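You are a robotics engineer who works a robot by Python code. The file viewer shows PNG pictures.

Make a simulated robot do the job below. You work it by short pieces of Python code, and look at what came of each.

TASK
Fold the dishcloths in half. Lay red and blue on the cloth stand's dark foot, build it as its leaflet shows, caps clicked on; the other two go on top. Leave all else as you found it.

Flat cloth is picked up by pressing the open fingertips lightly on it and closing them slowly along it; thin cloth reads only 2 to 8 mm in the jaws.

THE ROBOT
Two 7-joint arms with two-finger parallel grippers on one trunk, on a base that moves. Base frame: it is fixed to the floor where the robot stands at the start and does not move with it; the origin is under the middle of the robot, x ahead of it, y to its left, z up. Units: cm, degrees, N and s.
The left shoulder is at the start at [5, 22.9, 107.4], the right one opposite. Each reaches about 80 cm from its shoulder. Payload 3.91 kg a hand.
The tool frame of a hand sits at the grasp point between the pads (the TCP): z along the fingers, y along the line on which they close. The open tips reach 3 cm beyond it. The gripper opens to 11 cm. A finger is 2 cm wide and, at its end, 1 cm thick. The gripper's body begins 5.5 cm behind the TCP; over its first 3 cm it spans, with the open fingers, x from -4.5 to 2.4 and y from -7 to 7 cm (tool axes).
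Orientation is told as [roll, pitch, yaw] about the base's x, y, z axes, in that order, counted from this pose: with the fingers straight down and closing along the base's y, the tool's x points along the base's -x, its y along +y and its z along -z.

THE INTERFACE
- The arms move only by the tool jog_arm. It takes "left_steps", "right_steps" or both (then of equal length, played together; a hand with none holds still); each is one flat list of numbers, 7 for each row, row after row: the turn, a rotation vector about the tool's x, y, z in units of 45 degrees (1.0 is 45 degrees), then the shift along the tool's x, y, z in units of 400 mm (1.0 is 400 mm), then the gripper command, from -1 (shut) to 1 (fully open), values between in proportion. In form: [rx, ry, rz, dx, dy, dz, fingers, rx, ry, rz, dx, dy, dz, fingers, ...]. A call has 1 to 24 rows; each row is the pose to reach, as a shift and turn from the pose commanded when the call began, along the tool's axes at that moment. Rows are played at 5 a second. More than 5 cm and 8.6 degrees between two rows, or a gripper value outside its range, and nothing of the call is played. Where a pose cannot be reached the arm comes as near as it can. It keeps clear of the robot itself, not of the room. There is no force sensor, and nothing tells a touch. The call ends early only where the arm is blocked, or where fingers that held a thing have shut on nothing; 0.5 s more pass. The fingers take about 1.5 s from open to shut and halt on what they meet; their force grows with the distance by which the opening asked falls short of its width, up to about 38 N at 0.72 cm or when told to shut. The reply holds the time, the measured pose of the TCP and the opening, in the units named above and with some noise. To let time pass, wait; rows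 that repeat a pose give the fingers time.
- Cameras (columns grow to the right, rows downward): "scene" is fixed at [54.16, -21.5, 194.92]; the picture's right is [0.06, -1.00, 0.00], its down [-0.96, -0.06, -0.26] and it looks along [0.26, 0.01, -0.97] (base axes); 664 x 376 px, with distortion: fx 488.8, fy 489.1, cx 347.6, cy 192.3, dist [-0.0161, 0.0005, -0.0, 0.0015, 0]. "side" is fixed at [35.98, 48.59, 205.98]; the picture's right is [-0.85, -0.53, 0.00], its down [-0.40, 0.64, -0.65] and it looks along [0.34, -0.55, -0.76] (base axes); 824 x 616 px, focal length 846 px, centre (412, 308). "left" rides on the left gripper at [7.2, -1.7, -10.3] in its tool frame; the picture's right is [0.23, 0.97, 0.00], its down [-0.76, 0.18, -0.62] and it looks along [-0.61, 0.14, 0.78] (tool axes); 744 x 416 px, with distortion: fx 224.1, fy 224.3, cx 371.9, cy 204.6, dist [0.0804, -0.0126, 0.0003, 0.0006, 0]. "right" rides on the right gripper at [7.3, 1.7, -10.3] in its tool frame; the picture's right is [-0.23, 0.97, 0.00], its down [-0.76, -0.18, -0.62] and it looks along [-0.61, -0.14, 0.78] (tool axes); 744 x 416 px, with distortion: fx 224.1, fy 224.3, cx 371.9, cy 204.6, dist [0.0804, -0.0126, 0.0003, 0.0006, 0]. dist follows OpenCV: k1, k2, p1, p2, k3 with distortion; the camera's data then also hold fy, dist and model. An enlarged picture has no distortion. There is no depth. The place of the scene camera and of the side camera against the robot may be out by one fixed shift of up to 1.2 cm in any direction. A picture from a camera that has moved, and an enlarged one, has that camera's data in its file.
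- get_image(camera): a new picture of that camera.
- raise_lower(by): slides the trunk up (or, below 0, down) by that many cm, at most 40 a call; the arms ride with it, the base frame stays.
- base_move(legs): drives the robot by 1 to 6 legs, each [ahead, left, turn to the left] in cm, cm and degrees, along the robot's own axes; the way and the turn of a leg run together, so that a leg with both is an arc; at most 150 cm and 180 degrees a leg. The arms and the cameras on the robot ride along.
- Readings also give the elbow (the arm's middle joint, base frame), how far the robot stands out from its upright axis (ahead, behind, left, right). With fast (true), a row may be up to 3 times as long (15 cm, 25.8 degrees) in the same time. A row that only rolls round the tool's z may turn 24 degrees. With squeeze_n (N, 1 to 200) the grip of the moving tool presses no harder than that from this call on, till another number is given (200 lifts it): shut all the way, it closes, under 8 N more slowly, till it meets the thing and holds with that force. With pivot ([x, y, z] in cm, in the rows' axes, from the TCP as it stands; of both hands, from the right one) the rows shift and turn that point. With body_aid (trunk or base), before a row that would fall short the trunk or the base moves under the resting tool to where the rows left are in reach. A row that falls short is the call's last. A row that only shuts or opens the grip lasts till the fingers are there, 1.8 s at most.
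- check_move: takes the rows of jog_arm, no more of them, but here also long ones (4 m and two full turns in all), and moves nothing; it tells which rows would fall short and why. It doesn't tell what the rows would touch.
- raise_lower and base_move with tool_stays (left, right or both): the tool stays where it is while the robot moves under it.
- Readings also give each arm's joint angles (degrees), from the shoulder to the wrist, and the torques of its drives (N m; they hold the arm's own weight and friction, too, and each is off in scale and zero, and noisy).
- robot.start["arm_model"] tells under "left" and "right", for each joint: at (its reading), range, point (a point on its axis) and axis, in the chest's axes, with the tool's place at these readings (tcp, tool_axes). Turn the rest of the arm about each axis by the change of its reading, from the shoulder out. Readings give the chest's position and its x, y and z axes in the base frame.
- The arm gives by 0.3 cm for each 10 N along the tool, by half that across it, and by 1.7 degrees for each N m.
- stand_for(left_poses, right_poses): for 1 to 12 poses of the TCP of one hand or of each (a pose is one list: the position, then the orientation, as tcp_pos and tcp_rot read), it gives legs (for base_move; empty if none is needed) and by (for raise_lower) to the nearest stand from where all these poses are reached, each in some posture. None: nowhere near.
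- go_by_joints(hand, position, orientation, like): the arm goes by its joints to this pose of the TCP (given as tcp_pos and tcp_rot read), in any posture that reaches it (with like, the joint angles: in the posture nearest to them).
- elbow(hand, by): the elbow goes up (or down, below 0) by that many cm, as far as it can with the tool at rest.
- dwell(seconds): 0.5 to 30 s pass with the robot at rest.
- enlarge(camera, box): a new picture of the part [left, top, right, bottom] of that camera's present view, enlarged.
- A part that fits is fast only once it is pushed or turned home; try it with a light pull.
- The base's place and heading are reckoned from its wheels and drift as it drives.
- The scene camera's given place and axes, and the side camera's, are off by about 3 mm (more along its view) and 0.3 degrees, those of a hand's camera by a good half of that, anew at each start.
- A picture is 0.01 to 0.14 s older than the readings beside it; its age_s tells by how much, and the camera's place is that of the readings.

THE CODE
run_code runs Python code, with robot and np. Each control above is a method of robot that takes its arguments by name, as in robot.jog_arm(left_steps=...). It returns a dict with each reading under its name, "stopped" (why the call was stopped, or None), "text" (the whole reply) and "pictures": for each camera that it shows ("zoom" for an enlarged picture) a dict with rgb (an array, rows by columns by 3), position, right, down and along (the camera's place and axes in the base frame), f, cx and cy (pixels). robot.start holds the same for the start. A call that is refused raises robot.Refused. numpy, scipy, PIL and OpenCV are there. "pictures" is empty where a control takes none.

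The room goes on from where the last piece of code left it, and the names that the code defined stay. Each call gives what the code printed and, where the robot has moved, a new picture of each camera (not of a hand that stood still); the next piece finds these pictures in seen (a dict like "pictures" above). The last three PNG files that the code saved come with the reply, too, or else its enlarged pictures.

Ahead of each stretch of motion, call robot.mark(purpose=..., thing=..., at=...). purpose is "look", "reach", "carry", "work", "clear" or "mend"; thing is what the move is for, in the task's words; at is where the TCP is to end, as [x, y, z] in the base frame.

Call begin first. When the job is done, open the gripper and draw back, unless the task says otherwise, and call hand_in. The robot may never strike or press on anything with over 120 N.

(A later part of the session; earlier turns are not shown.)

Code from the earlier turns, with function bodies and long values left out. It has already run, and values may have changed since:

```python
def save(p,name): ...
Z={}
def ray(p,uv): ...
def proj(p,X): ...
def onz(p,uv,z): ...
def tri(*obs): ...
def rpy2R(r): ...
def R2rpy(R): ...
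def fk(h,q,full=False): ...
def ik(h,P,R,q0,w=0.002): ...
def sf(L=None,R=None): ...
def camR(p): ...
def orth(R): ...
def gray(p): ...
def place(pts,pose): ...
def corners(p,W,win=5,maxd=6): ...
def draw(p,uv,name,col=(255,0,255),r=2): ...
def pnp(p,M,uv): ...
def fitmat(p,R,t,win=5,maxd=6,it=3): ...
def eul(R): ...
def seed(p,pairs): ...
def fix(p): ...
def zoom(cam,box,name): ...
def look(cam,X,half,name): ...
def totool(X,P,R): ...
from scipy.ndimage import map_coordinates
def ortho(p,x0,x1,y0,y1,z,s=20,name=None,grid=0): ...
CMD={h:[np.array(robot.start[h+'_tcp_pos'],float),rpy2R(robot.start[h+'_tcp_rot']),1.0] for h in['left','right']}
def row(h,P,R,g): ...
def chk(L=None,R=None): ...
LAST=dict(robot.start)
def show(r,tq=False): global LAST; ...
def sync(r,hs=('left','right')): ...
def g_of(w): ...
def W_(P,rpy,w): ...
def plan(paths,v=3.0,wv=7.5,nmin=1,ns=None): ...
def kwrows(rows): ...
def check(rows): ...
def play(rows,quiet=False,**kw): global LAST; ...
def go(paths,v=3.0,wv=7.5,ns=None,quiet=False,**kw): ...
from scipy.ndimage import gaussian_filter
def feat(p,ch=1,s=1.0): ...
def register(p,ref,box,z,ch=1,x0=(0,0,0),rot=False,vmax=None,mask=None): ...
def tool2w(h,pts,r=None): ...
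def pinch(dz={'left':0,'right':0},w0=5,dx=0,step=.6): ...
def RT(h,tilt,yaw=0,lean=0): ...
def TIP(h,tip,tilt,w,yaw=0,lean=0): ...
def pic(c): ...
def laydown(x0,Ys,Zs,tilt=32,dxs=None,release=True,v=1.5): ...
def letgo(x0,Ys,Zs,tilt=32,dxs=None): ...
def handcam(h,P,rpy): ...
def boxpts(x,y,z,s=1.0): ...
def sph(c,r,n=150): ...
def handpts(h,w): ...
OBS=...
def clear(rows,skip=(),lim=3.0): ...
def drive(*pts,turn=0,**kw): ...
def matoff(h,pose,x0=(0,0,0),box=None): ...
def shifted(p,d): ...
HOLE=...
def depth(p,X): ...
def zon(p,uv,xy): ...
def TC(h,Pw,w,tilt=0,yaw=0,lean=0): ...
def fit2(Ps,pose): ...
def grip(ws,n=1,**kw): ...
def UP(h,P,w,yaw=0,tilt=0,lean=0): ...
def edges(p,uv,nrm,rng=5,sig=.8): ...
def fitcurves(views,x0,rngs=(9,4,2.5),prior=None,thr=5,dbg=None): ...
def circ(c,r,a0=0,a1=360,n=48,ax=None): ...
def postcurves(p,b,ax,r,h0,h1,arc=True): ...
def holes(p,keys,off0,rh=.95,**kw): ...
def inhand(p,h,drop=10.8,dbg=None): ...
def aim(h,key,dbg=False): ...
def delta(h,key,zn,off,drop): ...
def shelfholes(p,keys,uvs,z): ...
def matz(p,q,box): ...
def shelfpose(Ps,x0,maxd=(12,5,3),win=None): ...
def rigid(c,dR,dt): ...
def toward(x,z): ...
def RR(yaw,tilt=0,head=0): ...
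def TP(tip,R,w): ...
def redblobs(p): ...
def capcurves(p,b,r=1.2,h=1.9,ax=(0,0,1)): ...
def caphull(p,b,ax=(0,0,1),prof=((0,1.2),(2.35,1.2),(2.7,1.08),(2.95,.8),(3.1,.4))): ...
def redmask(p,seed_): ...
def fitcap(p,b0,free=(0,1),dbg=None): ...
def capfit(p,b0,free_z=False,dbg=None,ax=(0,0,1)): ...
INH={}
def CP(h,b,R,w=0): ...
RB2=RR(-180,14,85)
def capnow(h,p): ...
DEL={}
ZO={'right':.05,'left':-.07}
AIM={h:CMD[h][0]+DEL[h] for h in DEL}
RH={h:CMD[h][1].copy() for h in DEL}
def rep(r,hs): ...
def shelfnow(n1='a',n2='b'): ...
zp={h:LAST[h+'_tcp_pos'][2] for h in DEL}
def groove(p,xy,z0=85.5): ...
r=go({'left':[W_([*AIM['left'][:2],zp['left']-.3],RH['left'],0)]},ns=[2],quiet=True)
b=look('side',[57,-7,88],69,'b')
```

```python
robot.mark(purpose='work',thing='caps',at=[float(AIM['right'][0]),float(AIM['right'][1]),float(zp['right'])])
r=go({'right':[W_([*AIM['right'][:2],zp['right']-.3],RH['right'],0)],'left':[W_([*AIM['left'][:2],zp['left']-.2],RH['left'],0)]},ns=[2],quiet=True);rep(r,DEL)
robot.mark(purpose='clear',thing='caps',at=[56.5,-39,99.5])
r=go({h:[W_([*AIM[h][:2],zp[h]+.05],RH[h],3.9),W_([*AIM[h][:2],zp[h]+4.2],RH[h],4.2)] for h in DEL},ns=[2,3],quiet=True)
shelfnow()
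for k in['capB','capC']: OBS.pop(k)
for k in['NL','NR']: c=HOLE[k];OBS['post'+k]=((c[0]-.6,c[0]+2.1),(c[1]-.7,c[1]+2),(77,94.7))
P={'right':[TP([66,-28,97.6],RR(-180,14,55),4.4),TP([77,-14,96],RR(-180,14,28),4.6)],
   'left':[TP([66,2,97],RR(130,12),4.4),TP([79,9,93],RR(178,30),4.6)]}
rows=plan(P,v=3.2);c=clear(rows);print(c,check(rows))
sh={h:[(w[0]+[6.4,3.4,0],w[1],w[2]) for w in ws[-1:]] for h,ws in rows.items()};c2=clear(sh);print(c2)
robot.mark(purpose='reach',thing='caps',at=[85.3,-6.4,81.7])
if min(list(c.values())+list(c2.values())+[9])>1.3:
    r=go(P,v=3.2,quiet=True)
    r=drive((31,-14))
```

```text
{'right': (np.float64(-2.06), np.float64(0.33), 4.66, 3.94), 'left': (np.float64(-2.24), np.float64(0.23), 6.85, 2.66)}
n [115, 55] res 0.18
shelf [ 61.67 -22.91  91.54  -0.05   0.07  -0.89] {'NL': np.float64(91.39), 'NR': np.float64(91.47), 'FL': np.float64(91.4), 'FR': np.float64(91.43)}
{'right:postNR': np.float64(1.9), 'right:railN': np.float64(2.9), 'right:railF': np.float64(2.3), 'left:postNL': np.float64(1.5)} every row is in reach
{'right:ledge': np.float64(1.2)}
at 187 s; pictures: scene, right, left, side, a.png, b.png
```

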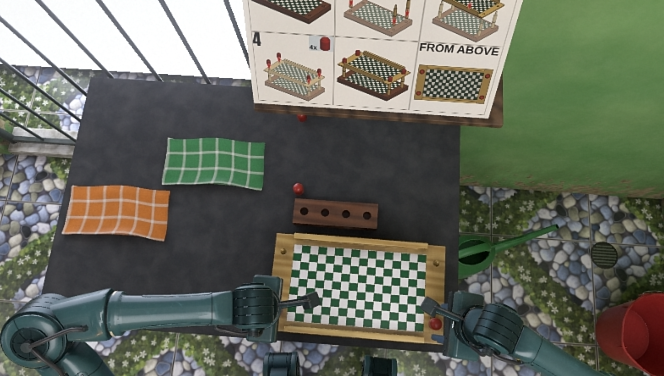

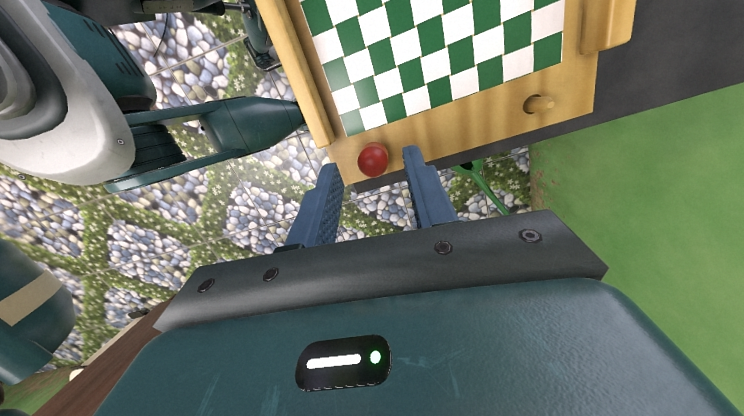

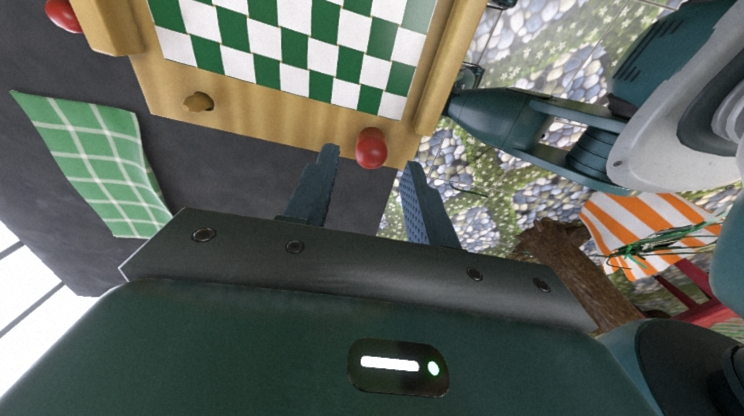

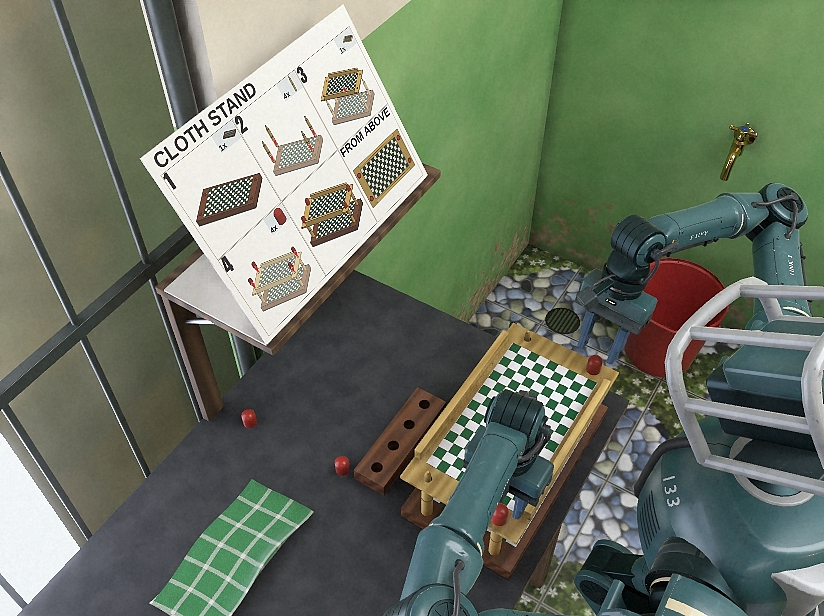

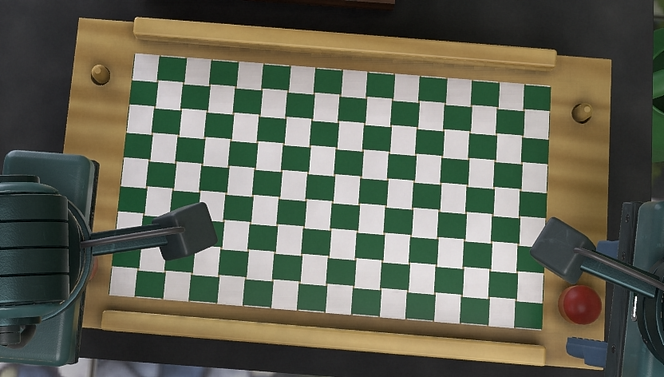

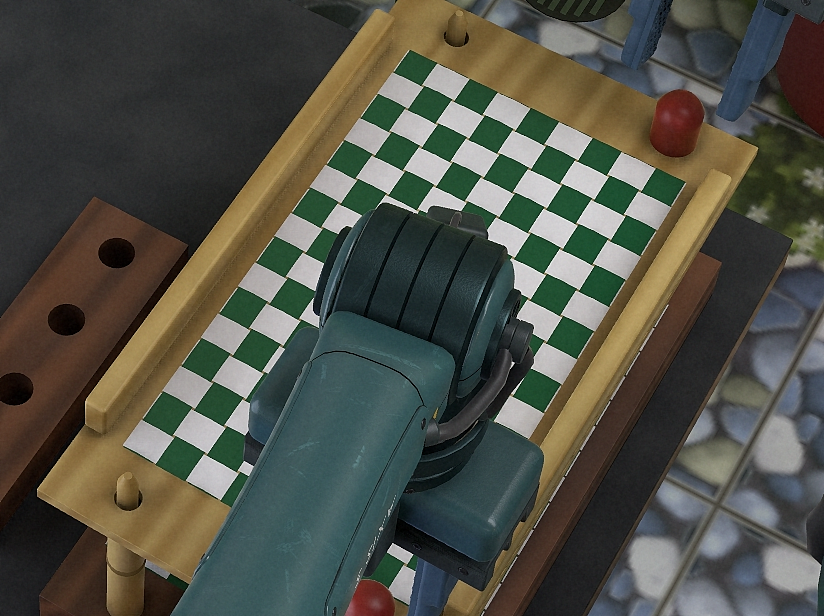

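```python
P={'right':[TP([65,-29,97.6],RR(-180,14,55),4.4),TP([73.5,-14,96.5],RR(-180,14,28),4.6)],
   'left':[TP([66,2,97.3],RR(130,12),4.4),TP([79,9,93],RR(178,30),4.6)]}
rows=plan(P,v=3.2);c=clear(rows);sh={h:[(w[0]+[6.4,3.4,0],w[1],w[2]) for w in ws[-1:]] for h,ws in rows.items()};c2=clear(sh);print(c,c2)
assert min(list(c.values())+list(c2.values())+[9])>1.3
robot.mark(purpose='reach',thing='caps',at=[85.3,-6.4,81.7])
r=go(P,v=3.2,quiet=True)
r=drive((31,-14))
RA=RR(-180,14,28)
P={'right':[TP([83,-8.2,90],RA,4.6),TP([85.9,-6.2,83.4],RA,4.6)]}
c=clear(plan(P,v=2.8));print(c)
assert min(list(c.values())+[9])>1.3
r=go(P,v=[3,2.4])
a=zoom('right',[305,100,450,200],'hr')
```

```text
{'right:postNR': np.float64(1.8), 'right:railN': np.float64(3.0), 'right:railF': np.float64(2.4), 'left:postNL': np.float64(1.6)} {}
t 191.3 stopped None base [30.55, -13.74, 1.3] chest [30.72, -13.95, 107.55]
  left [83.83, 12.35, 95.56] [-1.2, 30.0, 177.5] w 4.55 err [0. 0. 0.] elb [52.91, 32.98, 116.39] 
      q [118.3, 52.5, -118.0, 106.9, -99.9, 61.7, 53.7] tq [8.63, -2.51, 4.48, -1.53, -0.33, -0.21, 0.04]
  right [79.09, -10.96, 99.39] [0.1, 14.1, -151.8] w 4.55 err [0. 0. 0.] elb [65.99, -41.71, 115.3] 
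      q [104.6, 14.2, -90.0, 88.5, -86.5, 84.6, 48.2] tq [14.95, -0.37, 7.0, -0.21, -0.07, -0.2, -0.15]
{'right:capA': np.float64(2.5), 'right:rack': np.float64(2.9)}
t 193.3 stopped None base [30.59, -13.72, 1.3] chest [30.73, -13.95, 107.56]
  left [83.85, 12.36, 95.58] [-1.2, 30.0, 177.5] w 4.55 err [0.02 0.01 0.02] elb [52.91, 32.98, 116.39] 
      q [118.3, 52.5, -118.0, 106.9, -99.9, 61.7, 53.7] tq [8.8, -2.43, 4.31, -1.37, -0.32, -0.14, 0.06]
  right [85.23, -6.57, 86.33] [0.0, 14.1, -151.8] w 4.55 err [-0.03 -0.03  0.02] elb [67.31, -35.32, 107.9] 
      q [91.0, 2.4, -97.2, 67.5, -95.5, 72.8, 40.0] tq [16.75, -0.68, 6.42, 0.9, -0.06, -0.24, -0.1]
at 193 s; pictures: scene, right, left, side, hr.png
```

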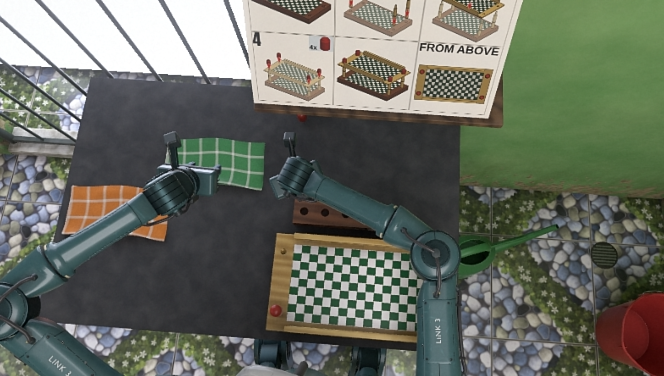

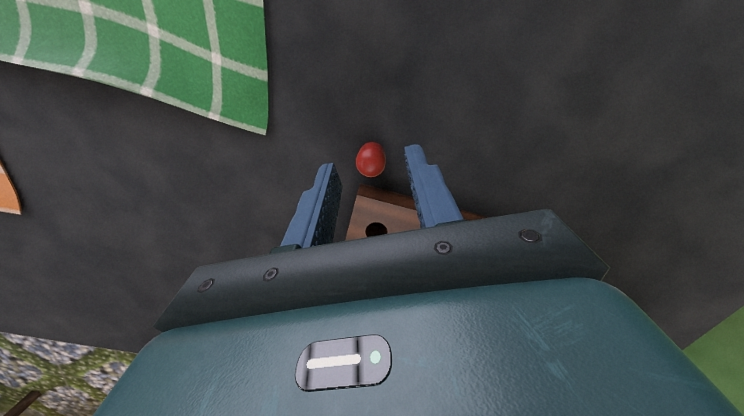

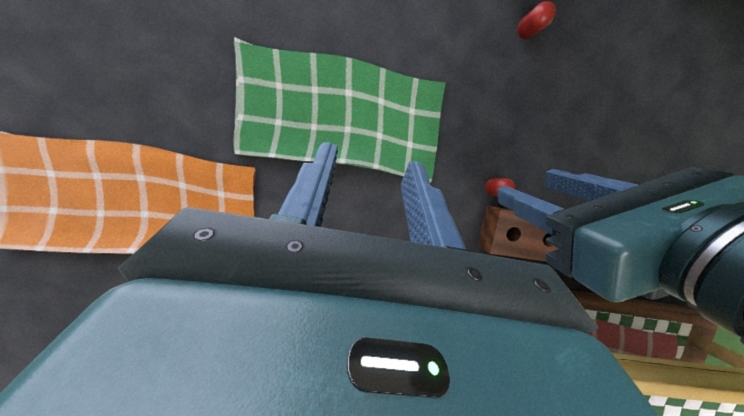

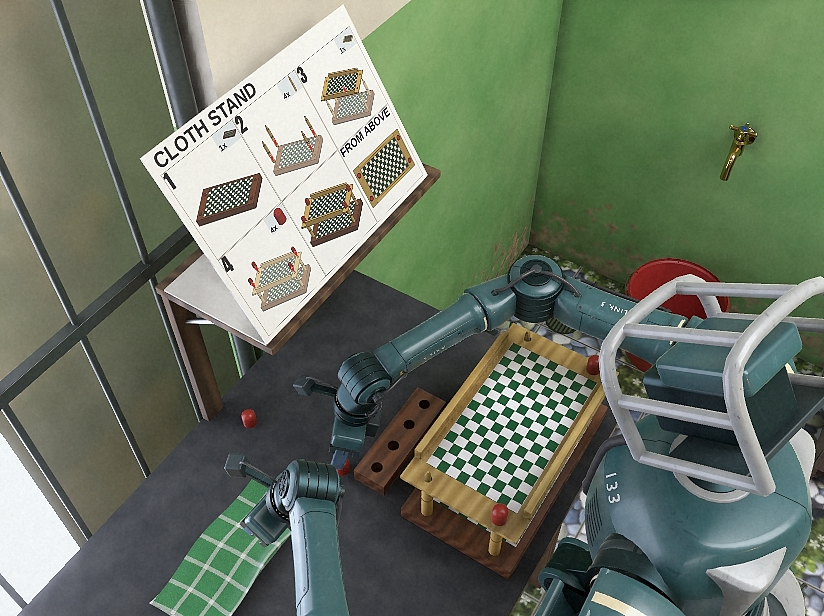

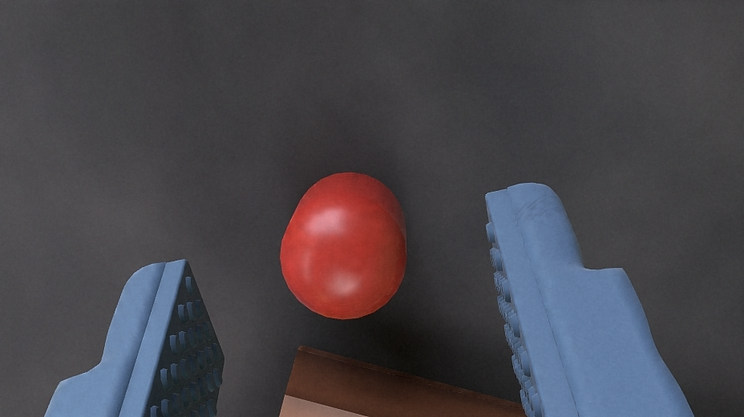

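```python
cA=fitcap(Z['hr'],[85.9,-6.2,77.85]);print(cA,'ledge post',[onz(Z['capD'],uv,77.85) for uv in[(172,325),(254,237),(133,306)]])
hd=np.array([np.cos(np.radians(28)),np.sin(np.radians(28)),0]);t=cA[0]+.18*hd;t[2]=78.8
robot.mark(purpose='reach',thing='caps',at=[float(v) for v in t-3*RA[:,2]])
r=go({'right':[TP(t+[0,0,3],RA,3.9),TP(t,RA,3.6)]},ns=[2,3],quiet=True)
a=zoom('right',[310,125,434,205],'hr');cA2=fitcap(a,cA[0]);print(cA2)
if np.linalg.norm(cA2[0]-cA[0])<.3:
    r=grip({'right':0})
    a=zoom('right',[305,130,440,210],'hr');c,e=capfit(a,cA2[0],dbg='hr.png');INH['right']=rpy2R(r['right_tcp_rot']).T@(c-np.array(r['right_tcp_pos']));print(c,e,INH['right'])
RD=RR(180,45,-10);hD=np.array([np.cos(np.radians(-10)),np.sin(np.radians(-10)),0])
tD=np.array([105.3,-5.6,78.8])+.64*hD
OBS['ledgepost']=((108.5,113),(-6,.5),(77,112))
print(check({'left':[TP(tD,RD,4.6)]}),clear({'left':[TP(tD,RD,4.6)]}))
```

```text
(array([85.45, -6.02, 77.85]), 1.08) ledge post [array([110.94,  -2.78,  77.85]), array([110.92,  -6.51,  77.85]), array([112.38,  -2.68,  77.85])]
(array([85.42, -6.04, 77.85]), 1.12)
t 196.4 stopped None base [30.59, -13.72, 1.3] chest [30.73, -13.95, 107.56]
  left [83.85, 12.37, 95.58] [-1.2, 30.0, 177.5] w 4.55 err [0.02 0.02 0.02] elb [52.91, 32.98, 116.39] 
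      q [118.3, 52.5, -118.0, 106.9, -99.9, 61.7, 53.7] tq [8.9, -2.85, 4.52, -1.48, -0.3, -0.17, 0.06]
  right [84.92, -6.3, 81.79] [0.0, 14.2, -151.9] w 2.24 err [-0.05 -0.02  0.08] elb [67.22, -34.8, 105.51] 
      q [86.8, 1.5, -99.7, 66.5, -98.5, 68.9, 41.0] tq [16.02, -1.2, 6.43, 0.78, -0.02, -0.19, -0.13]
[85.4  -5.98 77.85] 0.23458436303295288 [-0.41 -0.06  3.96]
left hand would fall short: row 1 (row 1: the arm would meet the other arm; short by 4.6 cm and 3.0 degrees; the last pose is in reach with the trunk moved by -10.0 cm; with body_aid the robot looks for a place from which the rows are in reach) {'left:capD': np.float64(0.7), 'left:ledgepost': np.float64(1.3)}
at 196 s; pictures: scene, right, side, hr.png
```

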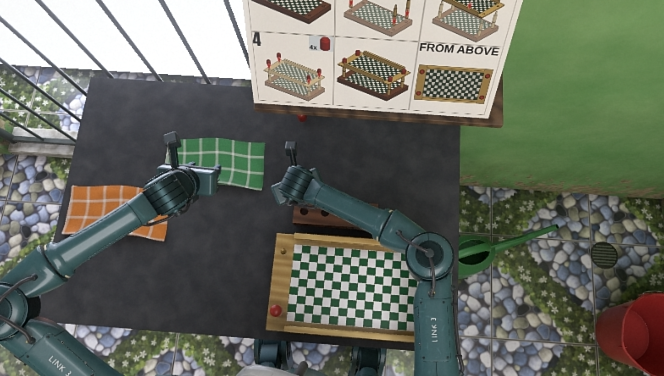

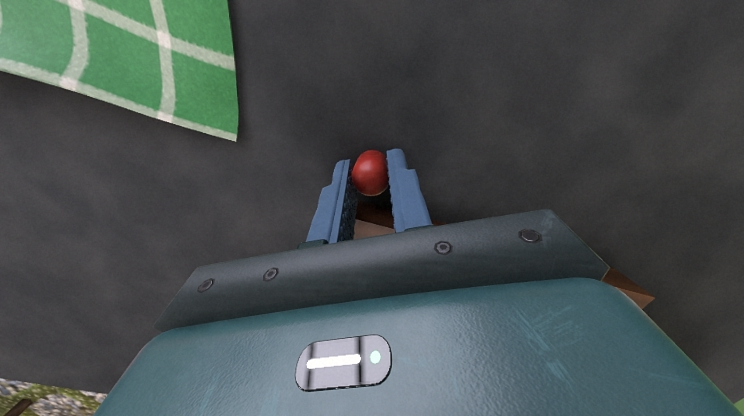

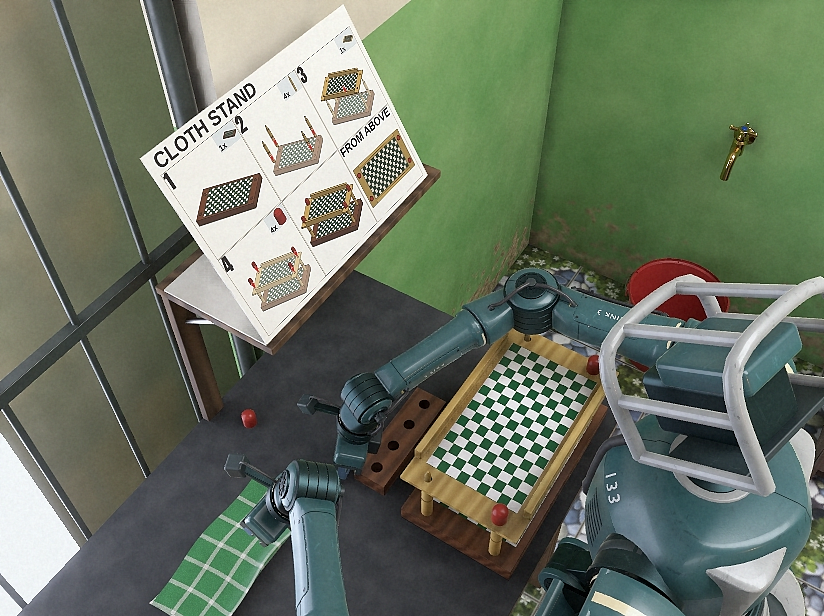

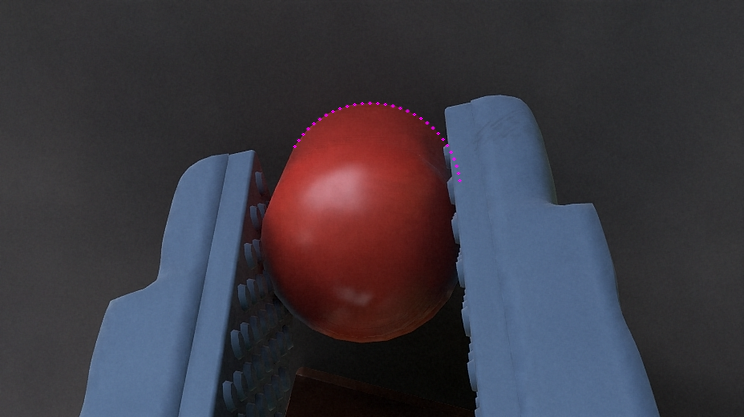

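```python
OBS['ledgepost']=((111,114),(-6,-1.5),(77,112));OBS.pop('capA')
d0=onz(pic('left'),(537,19),79.2);print('D from left cam',d0)
tD=np.array([d0[0],d0[1],78.8])+.64*hD
Lh=tuple(CMD['left']);b0=np.array(LAST['right_tcp_pos'])+rpy2R(LAST['right_tcp_rot'])@INH['right']
P={'right':[CP('right',b0+[0,0,3.6],RA),CP('right',[82.5,-11,91],RR(-180,14,33)),CP('right',[76,-25,96.4],RR(-180,14,55)),CP('right',[68.2,-40.2,95.0],RB2)],
   'left':[Lh,Lh,TP([92,7,88.5],RR(180,38,-5),4.6),TP(tD-1.2*hD+[0,0,5],RD,4.6)]}
rows=plan(P,v=[1.4,3,3,2.8]);c=clear(rows);ck=check(rows);print(c,ck)
print(check({'left':rows['left']+[TP(tD,RD,4.6)],'right':rows['right']+rows['right'][-1:]}))
robot.mark(purpose='carry',thing='caps',at=[68.2,-38.8,95.3])
if min(list(c.values())+[9])>1.2 and 'every row' in ck:
    r=go(P,v=[1.4,3,3,2.8])
    zoom('right',[300,95,450,200],'hr');zoom('left',[290,90,460,210],'hl');
```

```text
D from left cam [105.39  -5.09  79.2 ]
{'right:rack': np.float64(0.9), 'right:ledge': np.float64(2.9), 'right:railF': np.float64(2.8), 'right:postFR': np.float64(2.3), 'left:capD': np.float64(2.3)} every row is in reach
every row is in reach
at 196 s; pictures: scene, side
```

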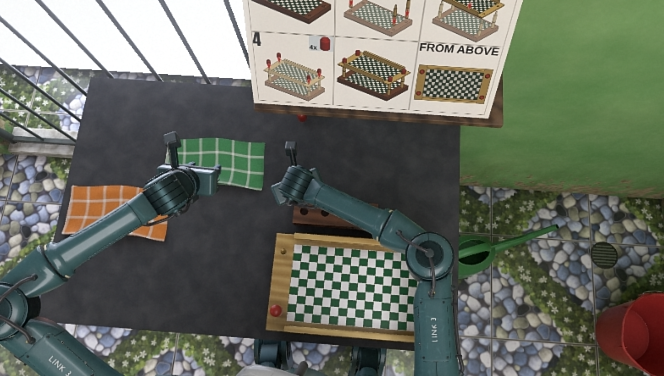

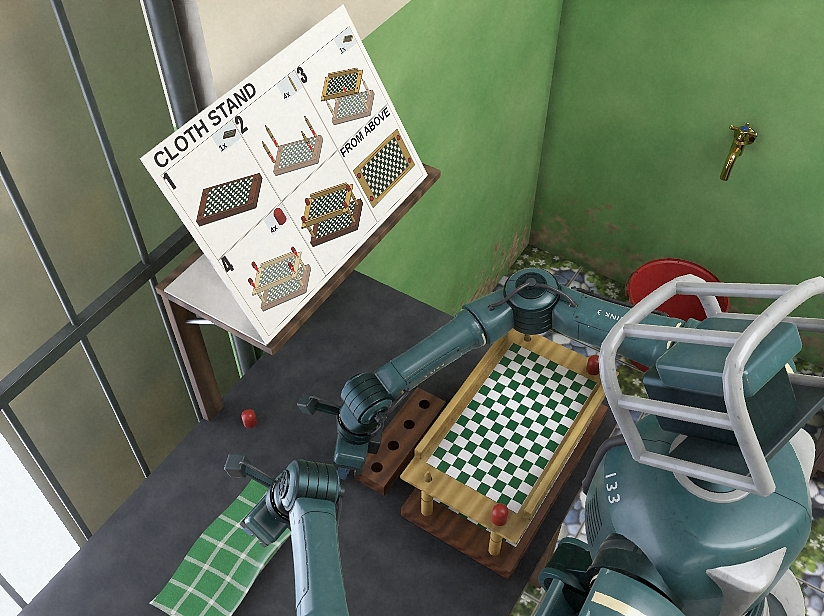

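```python
r=go(P,v=[1.4,3,3,2.8])
zoom('right',[300,95,450,200],'hr');zoom('left',[290,110,460,230],'hl');
```

```text
t 201.0 stopped None base [30.59, -13.71, 1.3] chest [30.73, -13.95, 107.55]
  left [102.74, -4.63, 85.9] [-0.1, 44.9, 169.9] w 4.55 err [-0.01 -0.   -0.02] elb [65.79, 14.19, 107.62] 
      q [91.5, 11.5, -112.5, 54.1, -109.7, 37.0, 49.7] tq [13.06, -0.14, 3.2, -1.5, -0.37, -0.47, 0.1]
  right [68.12, -40.78, 98.98] [0.2, 14.2, -95.0] w 2.24 err [-0.09 -0.02  0.04] elb [47.11, -65.79, 109.28] 
      q [97.7, 74.4, -78.9, 120.0, -70.5, 93.3, -35.0] tq [8.07, -2.75, 5.95, -0.18, 0.2, -0.24, -0.15]
at 201 s; pictures: scene, right, left, side, hr.png, hl.png
```

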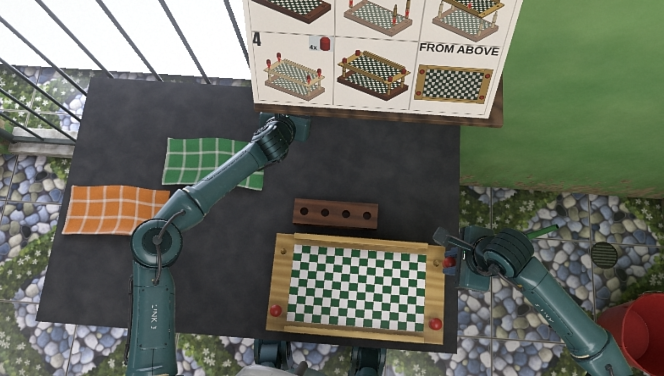

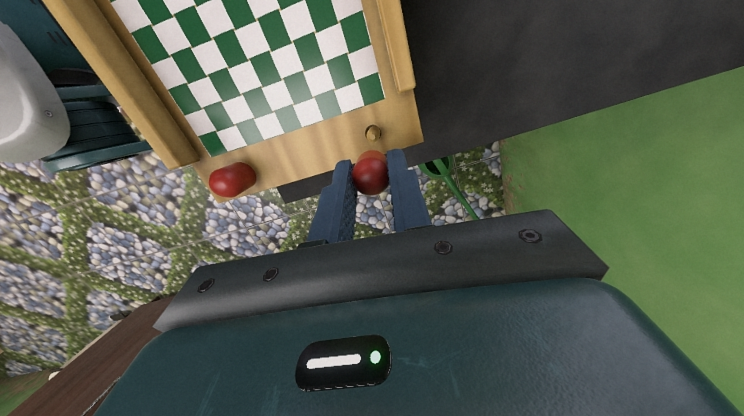

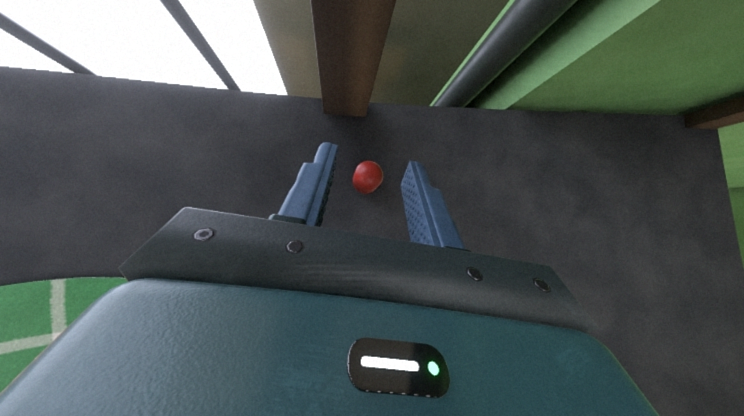

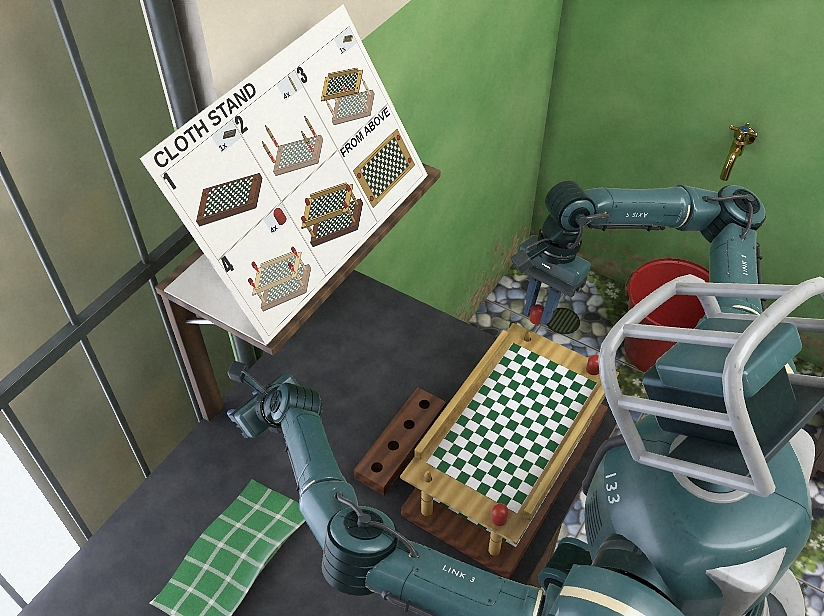

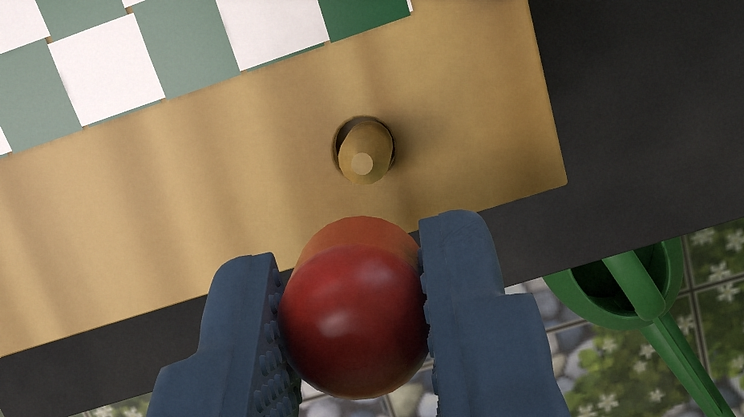

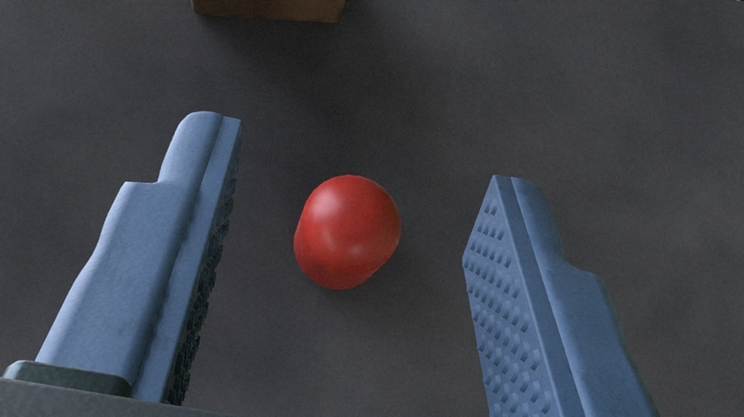

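```python
cD=fitcap(Z['hl'],[105.3,-5.1,77.6]);print(cD,fitcap(Z['hl'],[105.3,-5.1,77.6],free=(0,1,2)))
tD=cD[0]+.75*hD+.1*RD[:,1];tD[2]=78.75
robot.mark(purpose='reach',thing='caps',at=[float(v) for v in tD-3*RD[:,2]])
r=go({'left':[TP(tD+[-.2,0,2.6],RD,4.2),TP(tD,RD,3.8)]},ns=[2,3])
a=zoom('left',[305,125,440,215],'hl');cD2=fitcap(a,cD[0]);print(cD2)
if np.linalg.norm(cD2[0]-cD[0])<.3 and r['left_tcp_pos'][2]-CMD['left'][0][2]<.12:
    r=grip({'left':0})
    a=zoom('left',[305,125,440,215],'hl');cD3=fitcap(a,cD2[0],dbg='hl.png');print(cD3)
    INH['left']=rpy2R(r['left_tcp_rot']).T@(cD3[0]-np.array(r['left_tcp_pos']));print(INH['left'])
```

```text
(array([105.25,  -5.31,  77.6 ]), 0.5) (array([105.24,  -5.29,  77.68]), 0.44)
t 202.8 stopped None base [30.59, -13.72, 1.3] chest [30.73, -13.95, 107.55]
  left [103.9, -5.17, 80.87] [-0.1, 44.9, 169.9] w 3.76 err [ 0.01 -0.   -0.  ] elb [65.91, 11.4, 103.81] 
      q [84.4, 6.3, -112.0, 42.5, -108.6, 32.4, 44.9] tq [13.12, -0.22, 2.87, -1.38, -0.17, -0.37, 0.06]
  right [68.13, -40.77, 98.98] [0.2, 14.2, -95.1] w 2.24 err [-0.08 -0.01  0.04] elb [47.11, -65.79, 109.28] 
      q [97.7, 74.4, -78.9, 120.0, -70.5, 93.2, -35.0] tq [8.19, -2.35, 6.59, 0.52, 0.33, -0.27, -0.12]
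(array([105.27,  -5.26,  77.6 ]), 1.4)
t 204.1 stopped None base [30.59, -13.72, 1.3] chest [30.73, -13.95, 107.55]
  left [103.8, -5.15, 80.87] [-0.1, 44.9, 169.9] w 2.24 err [-0.09  0.02 -0.  ] elb [65.9, 11.51, 103.9] 
      q [84.6, 6.5, -112.2, 43.1, -109.1, 32.4, 45.7] tq [13.1, -0.4, 2.82, -1.49, -0.04, -0.27, -0.01]
  right [68.13, -40.77, 98.98] [0.2, 14.2, -95.1] w 2.24 err [-0.08 -0.01  0.04] elb [47.11, -65.79, 109.28] 
      q [97.7, 74.4, -78.9, 120.0, -70.5, 93.2, -35.0] tq [7.88, -2.28, 6.49, -0.18, 0.24, -0.25, -0.14]
(array([105.18,  -5.25,  77.6 ]), 4.67)
[-1.33 -0.14  3.29]
at 204 s; pictures: scene, left, side, hl.png
```

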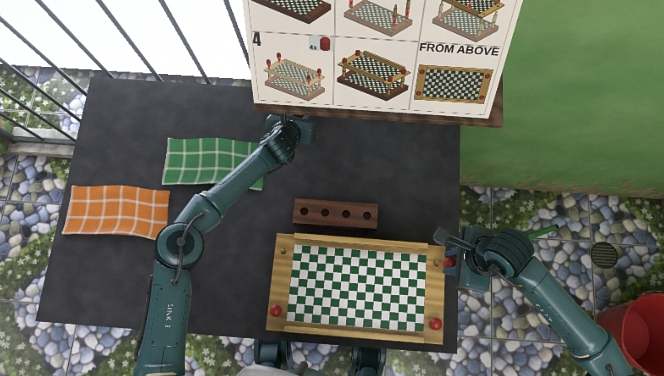

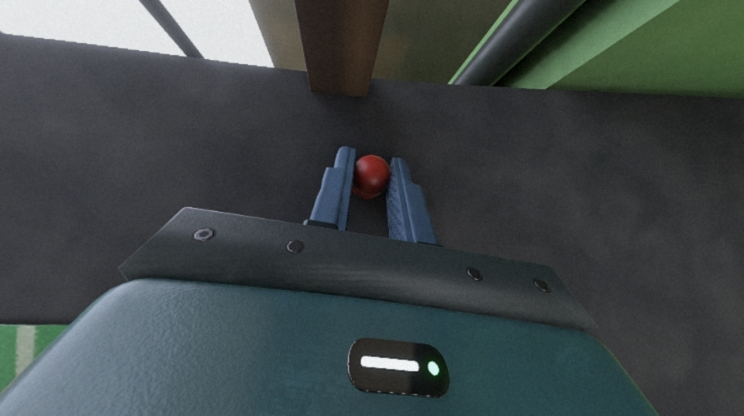

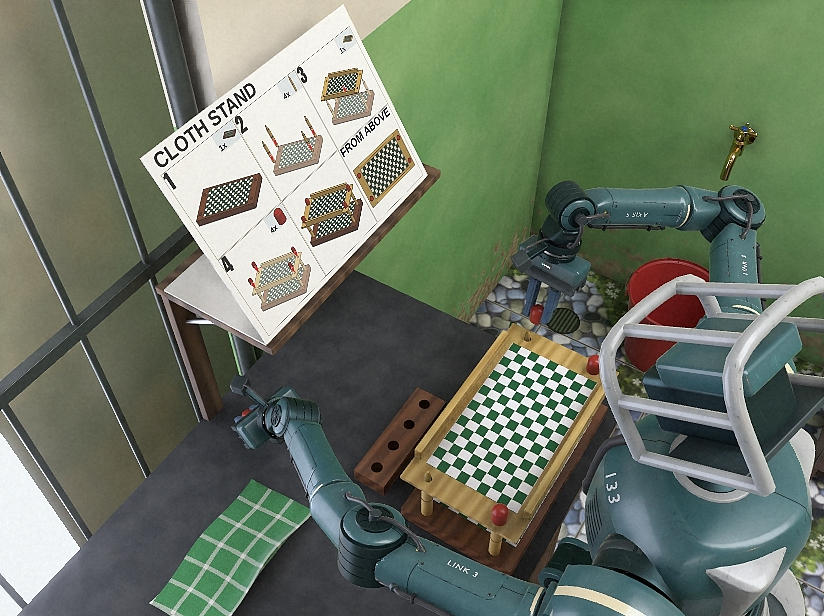

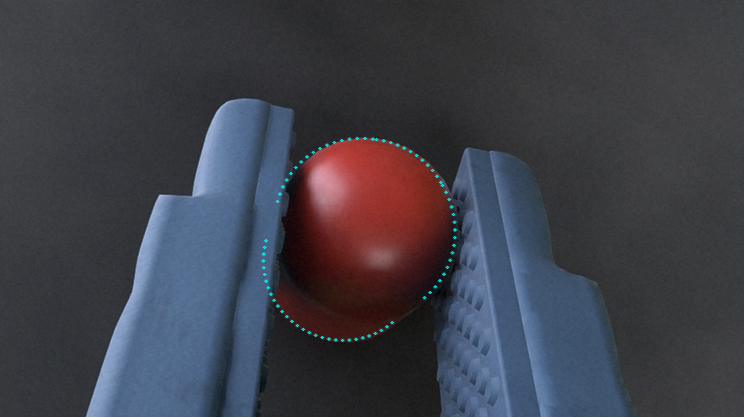

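```python
OBS.pop('capD');RD2=RR(180,45,-85)
P={'left':[CP('left',[104,-5,81],RD),CP('left',[92.5,0,88],RR(180,45,-30)),CP('left',[79,1.5,95.6],RR(180,45,-60)),CP('left',[68.3,-2.9,95.0],RD2)]}
rows=plan(P,v=[1.4,3,3.2,2.8]);c=clear(rows);ck=check(rows);print(c,ck)
robot.mark(purpose='carry',thing='caps',at=[68.4,-4.5,94.7])
if min(list(c.values())+[9])>1.2 and 'every row' in ck:
    r=go(P,v=[1.4,3,3.2,2.8])
    zoom('left',[300,110,450,215],'hl');look('side',[68.1,-5,94],69,'hs')
```

```text
{'left:postFL': np.float64(2.8)} every row is in reach
t 208.0 stopped None base [30.59, -13.72, 1.3] chest [30.74, -13.95, 107.51]
  left [67.97, -1.51, 98.24] [0.0, 45.0, 95.1] w 2.24 err [-0.07  0.03 -0.03] elb [49.41, 36.39, 111.6] 
      q [106.7, 63.9, -100.5, 124.4, -57.3, 50.4, -35.3] tq [6.84, -2.38, 4.4, -1.06, 0.68, -0.42, 0.0]
  right [68.14, -40.77, 98.98] [0.2, 14.1, -95.0] w 2.24 err [-0.07 -0.01  0.04] elb [47.0, -65.8, 109.7] 
      q [100.7, 74.5, -82.2, 119.9, -70.0, 92.6, -35.2] tq [8.15, -2.73, 6.44, -0.15, 0.21, -0.28, -0.13]
at 208 s; pictures: scene, left, side, hl.png, hs.png
```

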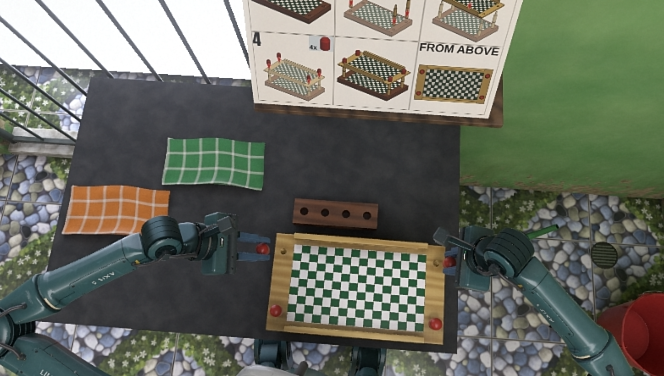

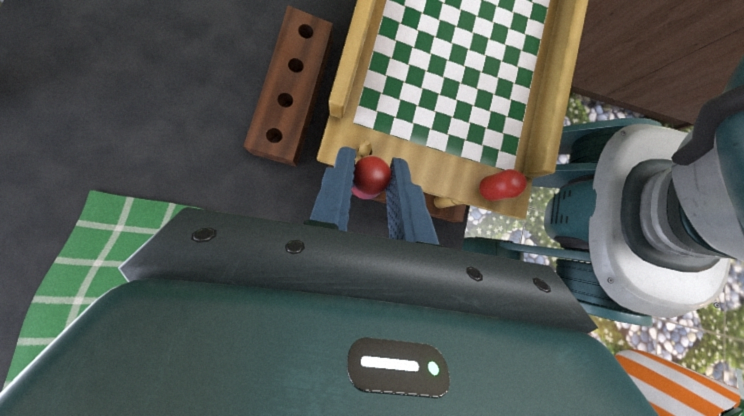

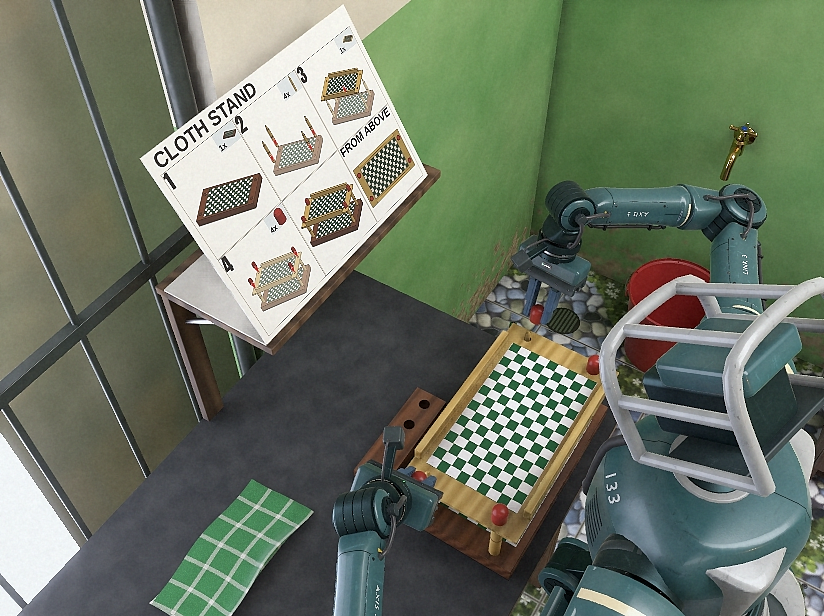

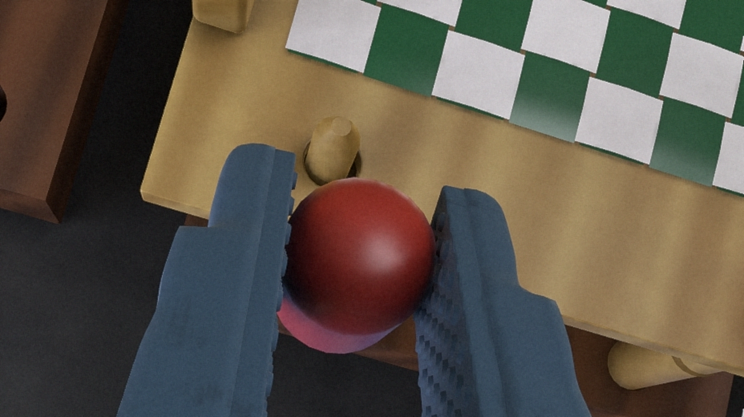

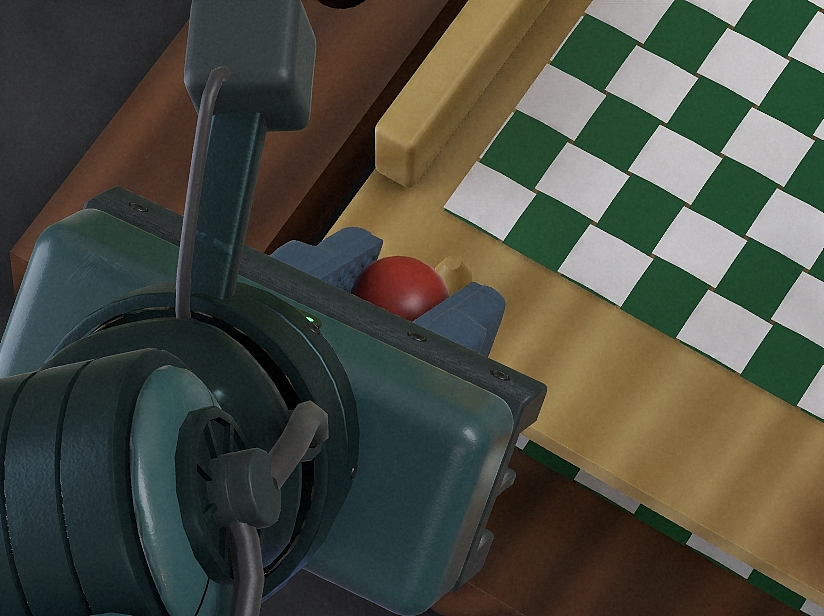

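```python
zoom('right',[300,95,450,200],'hr')
DEL={}
for h,p,uv,uh in[('right',Z['hr'],(362,163.5),(365,148)),('left',Z['hl'],(340,127),(332,160))]:
    c,b,e=capnow(h,p);t=onz(p,uv,93.38+ZO[h]);hh=onz(p,uh,91.42+ZO[h]);print(h,'cap',c,b,e,'tip',t,'hole',hh);DEL[h]=t-c
    if h=='left': draw(p,caphull(p,c),'a.png',col=(0,255,255),r=1)
print(DEL)
AIM={h:CMD[h][0]+DEL[h] for h in DEL};RH={h:CMD[h][1].copy() for h in DEL}
assert abs(DEL['left'][0])<1 and abs(DEL['left'][1]+3)<1 and abs(DEL['right'][0])<1 and abs(DEL['right'][1]-2)<1
robot.mark(purpose='carry',thing='caps',at=[float(v) for v in AIM['right']-[0,0,2]])
r=go({h:[W_(AIM[h]+[0,0,.8],RH[h],0),W_(AIM[h]+[0,0,-1.1],RH[h],0)] for h in DEL},ns=[3,5]);rep(r,DEL)
zoom('left',[300,110,450,215],'b');look('scene',[68.1,-5,93],56,'c');
```

```text
right cap [ 68.18 -40.24  95.04] [ 68.14 -40.2   95.04] 0.22490091827127343 tip [ 68.67 -38.46  93.43] hole [ 68.64 -38.42  91.47]
left cap [68.21 -2.8  94.97] [68.23 -2.87 94.97] 0.14595439031385213 tip [68.85 -6.33 93.31] hole [68.76 -6.35 91.35]
{'right': array([ 0.49,  1.78, -1.61]), 'left': array([ 0.64, -3.53, -1.66])}
t 209.8 stopped None base [30.59, -13.72, 1.3] chest [30.76, -13.95, 107.61]
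  left [68.59, -5.11, 95.47] [0.0, 45.0, 95.1] w 2.24 err [-0.09 -0.05 -0.04] elb [52.7, 34.4, 111.89] 
      q [104.9, 56.7, -104.5, 123.9, -63.0, 42.8, -30.8] tq [7.71, -1.88, 4.18, -0.52, 0.34, -0.55, 0.08]
  right [68.64, -38.99, 96.23] [0.2, 14.2, -95.0] w 2.24 err [-0.06 -0.01 -0.  ] elb [48.19, -65.39, 109.2] 
      q [97.2, 72.4, -83.9, 121.4, -73.6, 87.9, -33.2] tq [8.2, -1.39, 6.47, 0.56, 0.22, -0.26, -0.15]
{'right': (np.float64(-1.1), np.float64(-0.0), 8.2, 6.47), 'left': (np.float64(-1.14), np.float64(-0.04), 7.71, 4.18)}
at 210 s; pictures: scene, right, left, side, a.png, b.png, c.png
```

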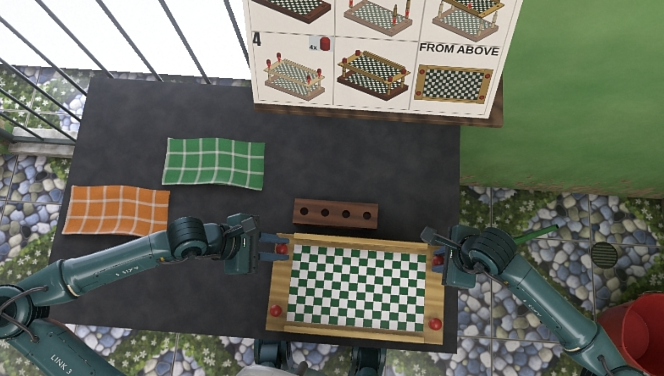

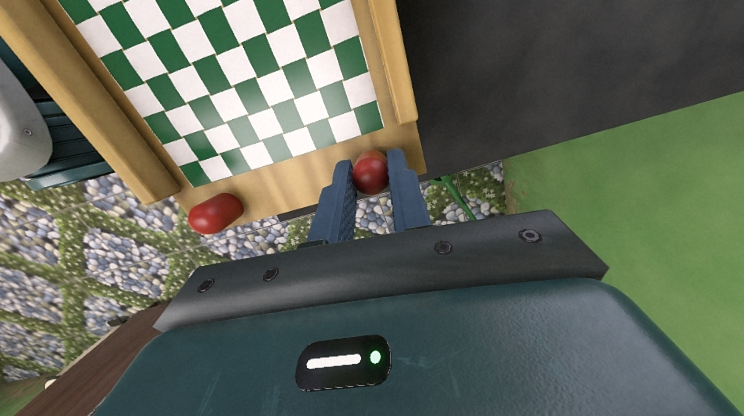

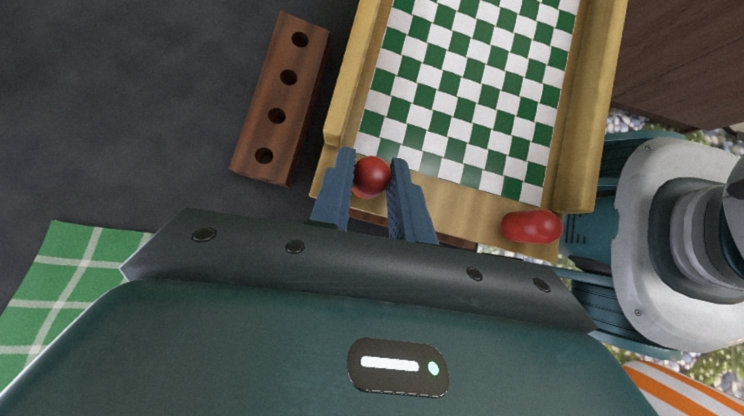

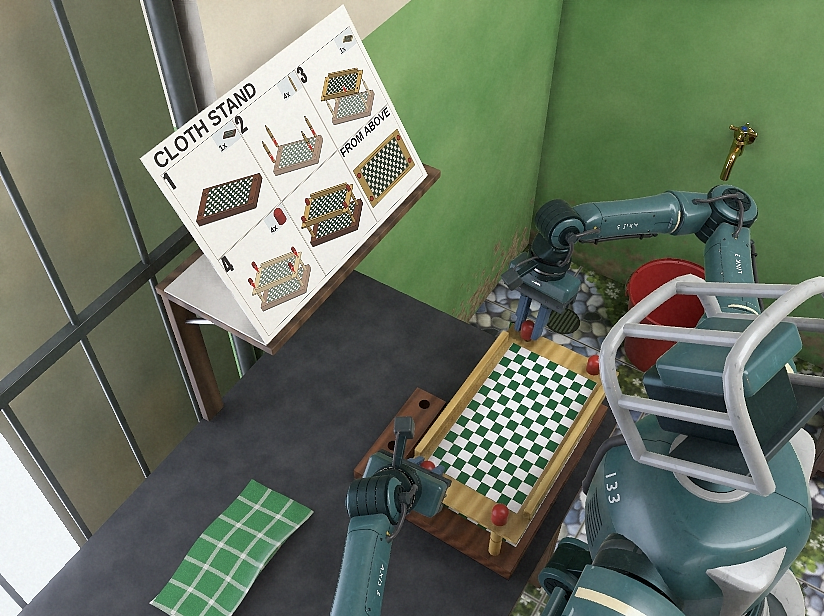

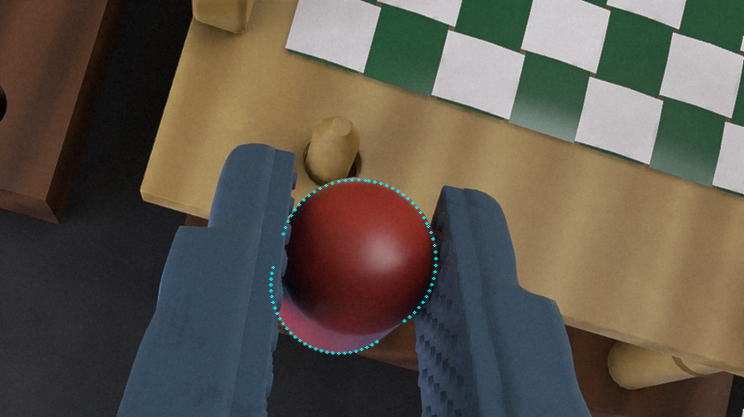

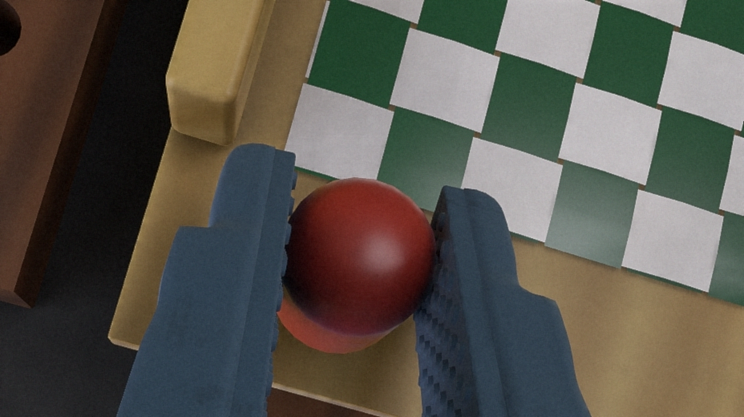

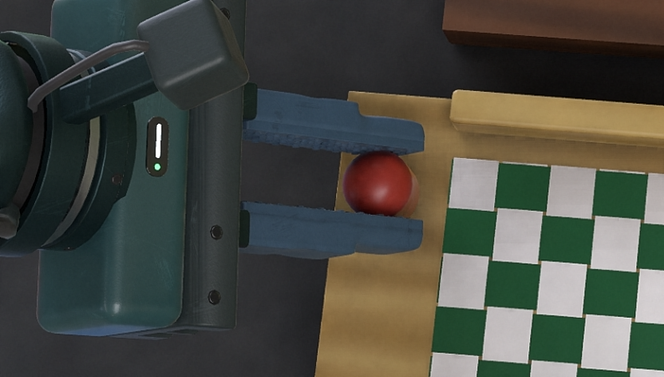

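```python
robot.mark(purpose='work',thing='caps',at=[float(v) for v in AIM['right']-[0,0,2]])
r=go({h:[W_(AIM[h]+[0,0,-2.0],RH[h],0),W_(AIM[h]+[0,0,-3.0],RH[h],0)] for h in DEL},ns=[2,3],quiet=True);rep(r,DEL)
zp={h:LAST[h+'_tcp_pos'][2] for h in DEL}
zoom('left',[300,110,450,215],'c')
shelfnow()
def at(dl,dr): return {'left':[W_([*AIM['left'][:2],zp['left']+dl],RH['left'],0)],'right':[W_([*AIM['right'][:2],zp['right']+dr],RH['right'],0)]}
r=go(at(.38,-.1),ns=[3],quiet=True);rep(r,DEL);x1,H1=shelfnow()
r=go(at(-.1,.38),ns=[2],quiet=True);rep(r,DEL);x2,H2=shelfnow()
```

```text
{'right': (np.float64(-1.96), np.float64(1.04), 1.71, 0.44), 'left': (np.float64(-1.97), np.float64(1.03), 2.29, -1.7)}
n [120, 120] res 0.19
shelf [ 61.66 -22.92  91.54  -0.01   0.06  -0.87] {'NL': np.float64(91.4), 'NR': np.float64(91.45), 'FL': np.float64(91.41), 'FR': np.float64(91.42)}
{'right': (np.float64(-1.92), np.float64(0.14), 7.32, 5.52), 'left': (np.float64(-1.72), np.float64(-0.13), 8.44, 5.03)}
n [120, 120] res 0.19
shelf [ 61.66 -22.97  91.65   0.27  -0.22  -0.78] {'NL': np.float64(91.56), 'NR': np.float64(91.46), 'FL': np.float64(91.63), 'FR': np.float64(91.48)}
{'right': (np.float64(-1.68), np.float64(-0.1), 10.03, 7.4), 'left': (np.float64(-1.94), np.float64(0.13), 7.69, 3.58)}
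n [120, 120] res 0.19
shelf [ 61.64 -22.94  91.67  -0.35  -0.24  -0.83] {'NL': np.float64(91.4), 'NR': np.float64(91.65), 'FL': np.float64(91.48), 'FR': np.float64(91.68)}
at 213 s; pictures: scene, right, left, side, c.png, a.png, b.png
```

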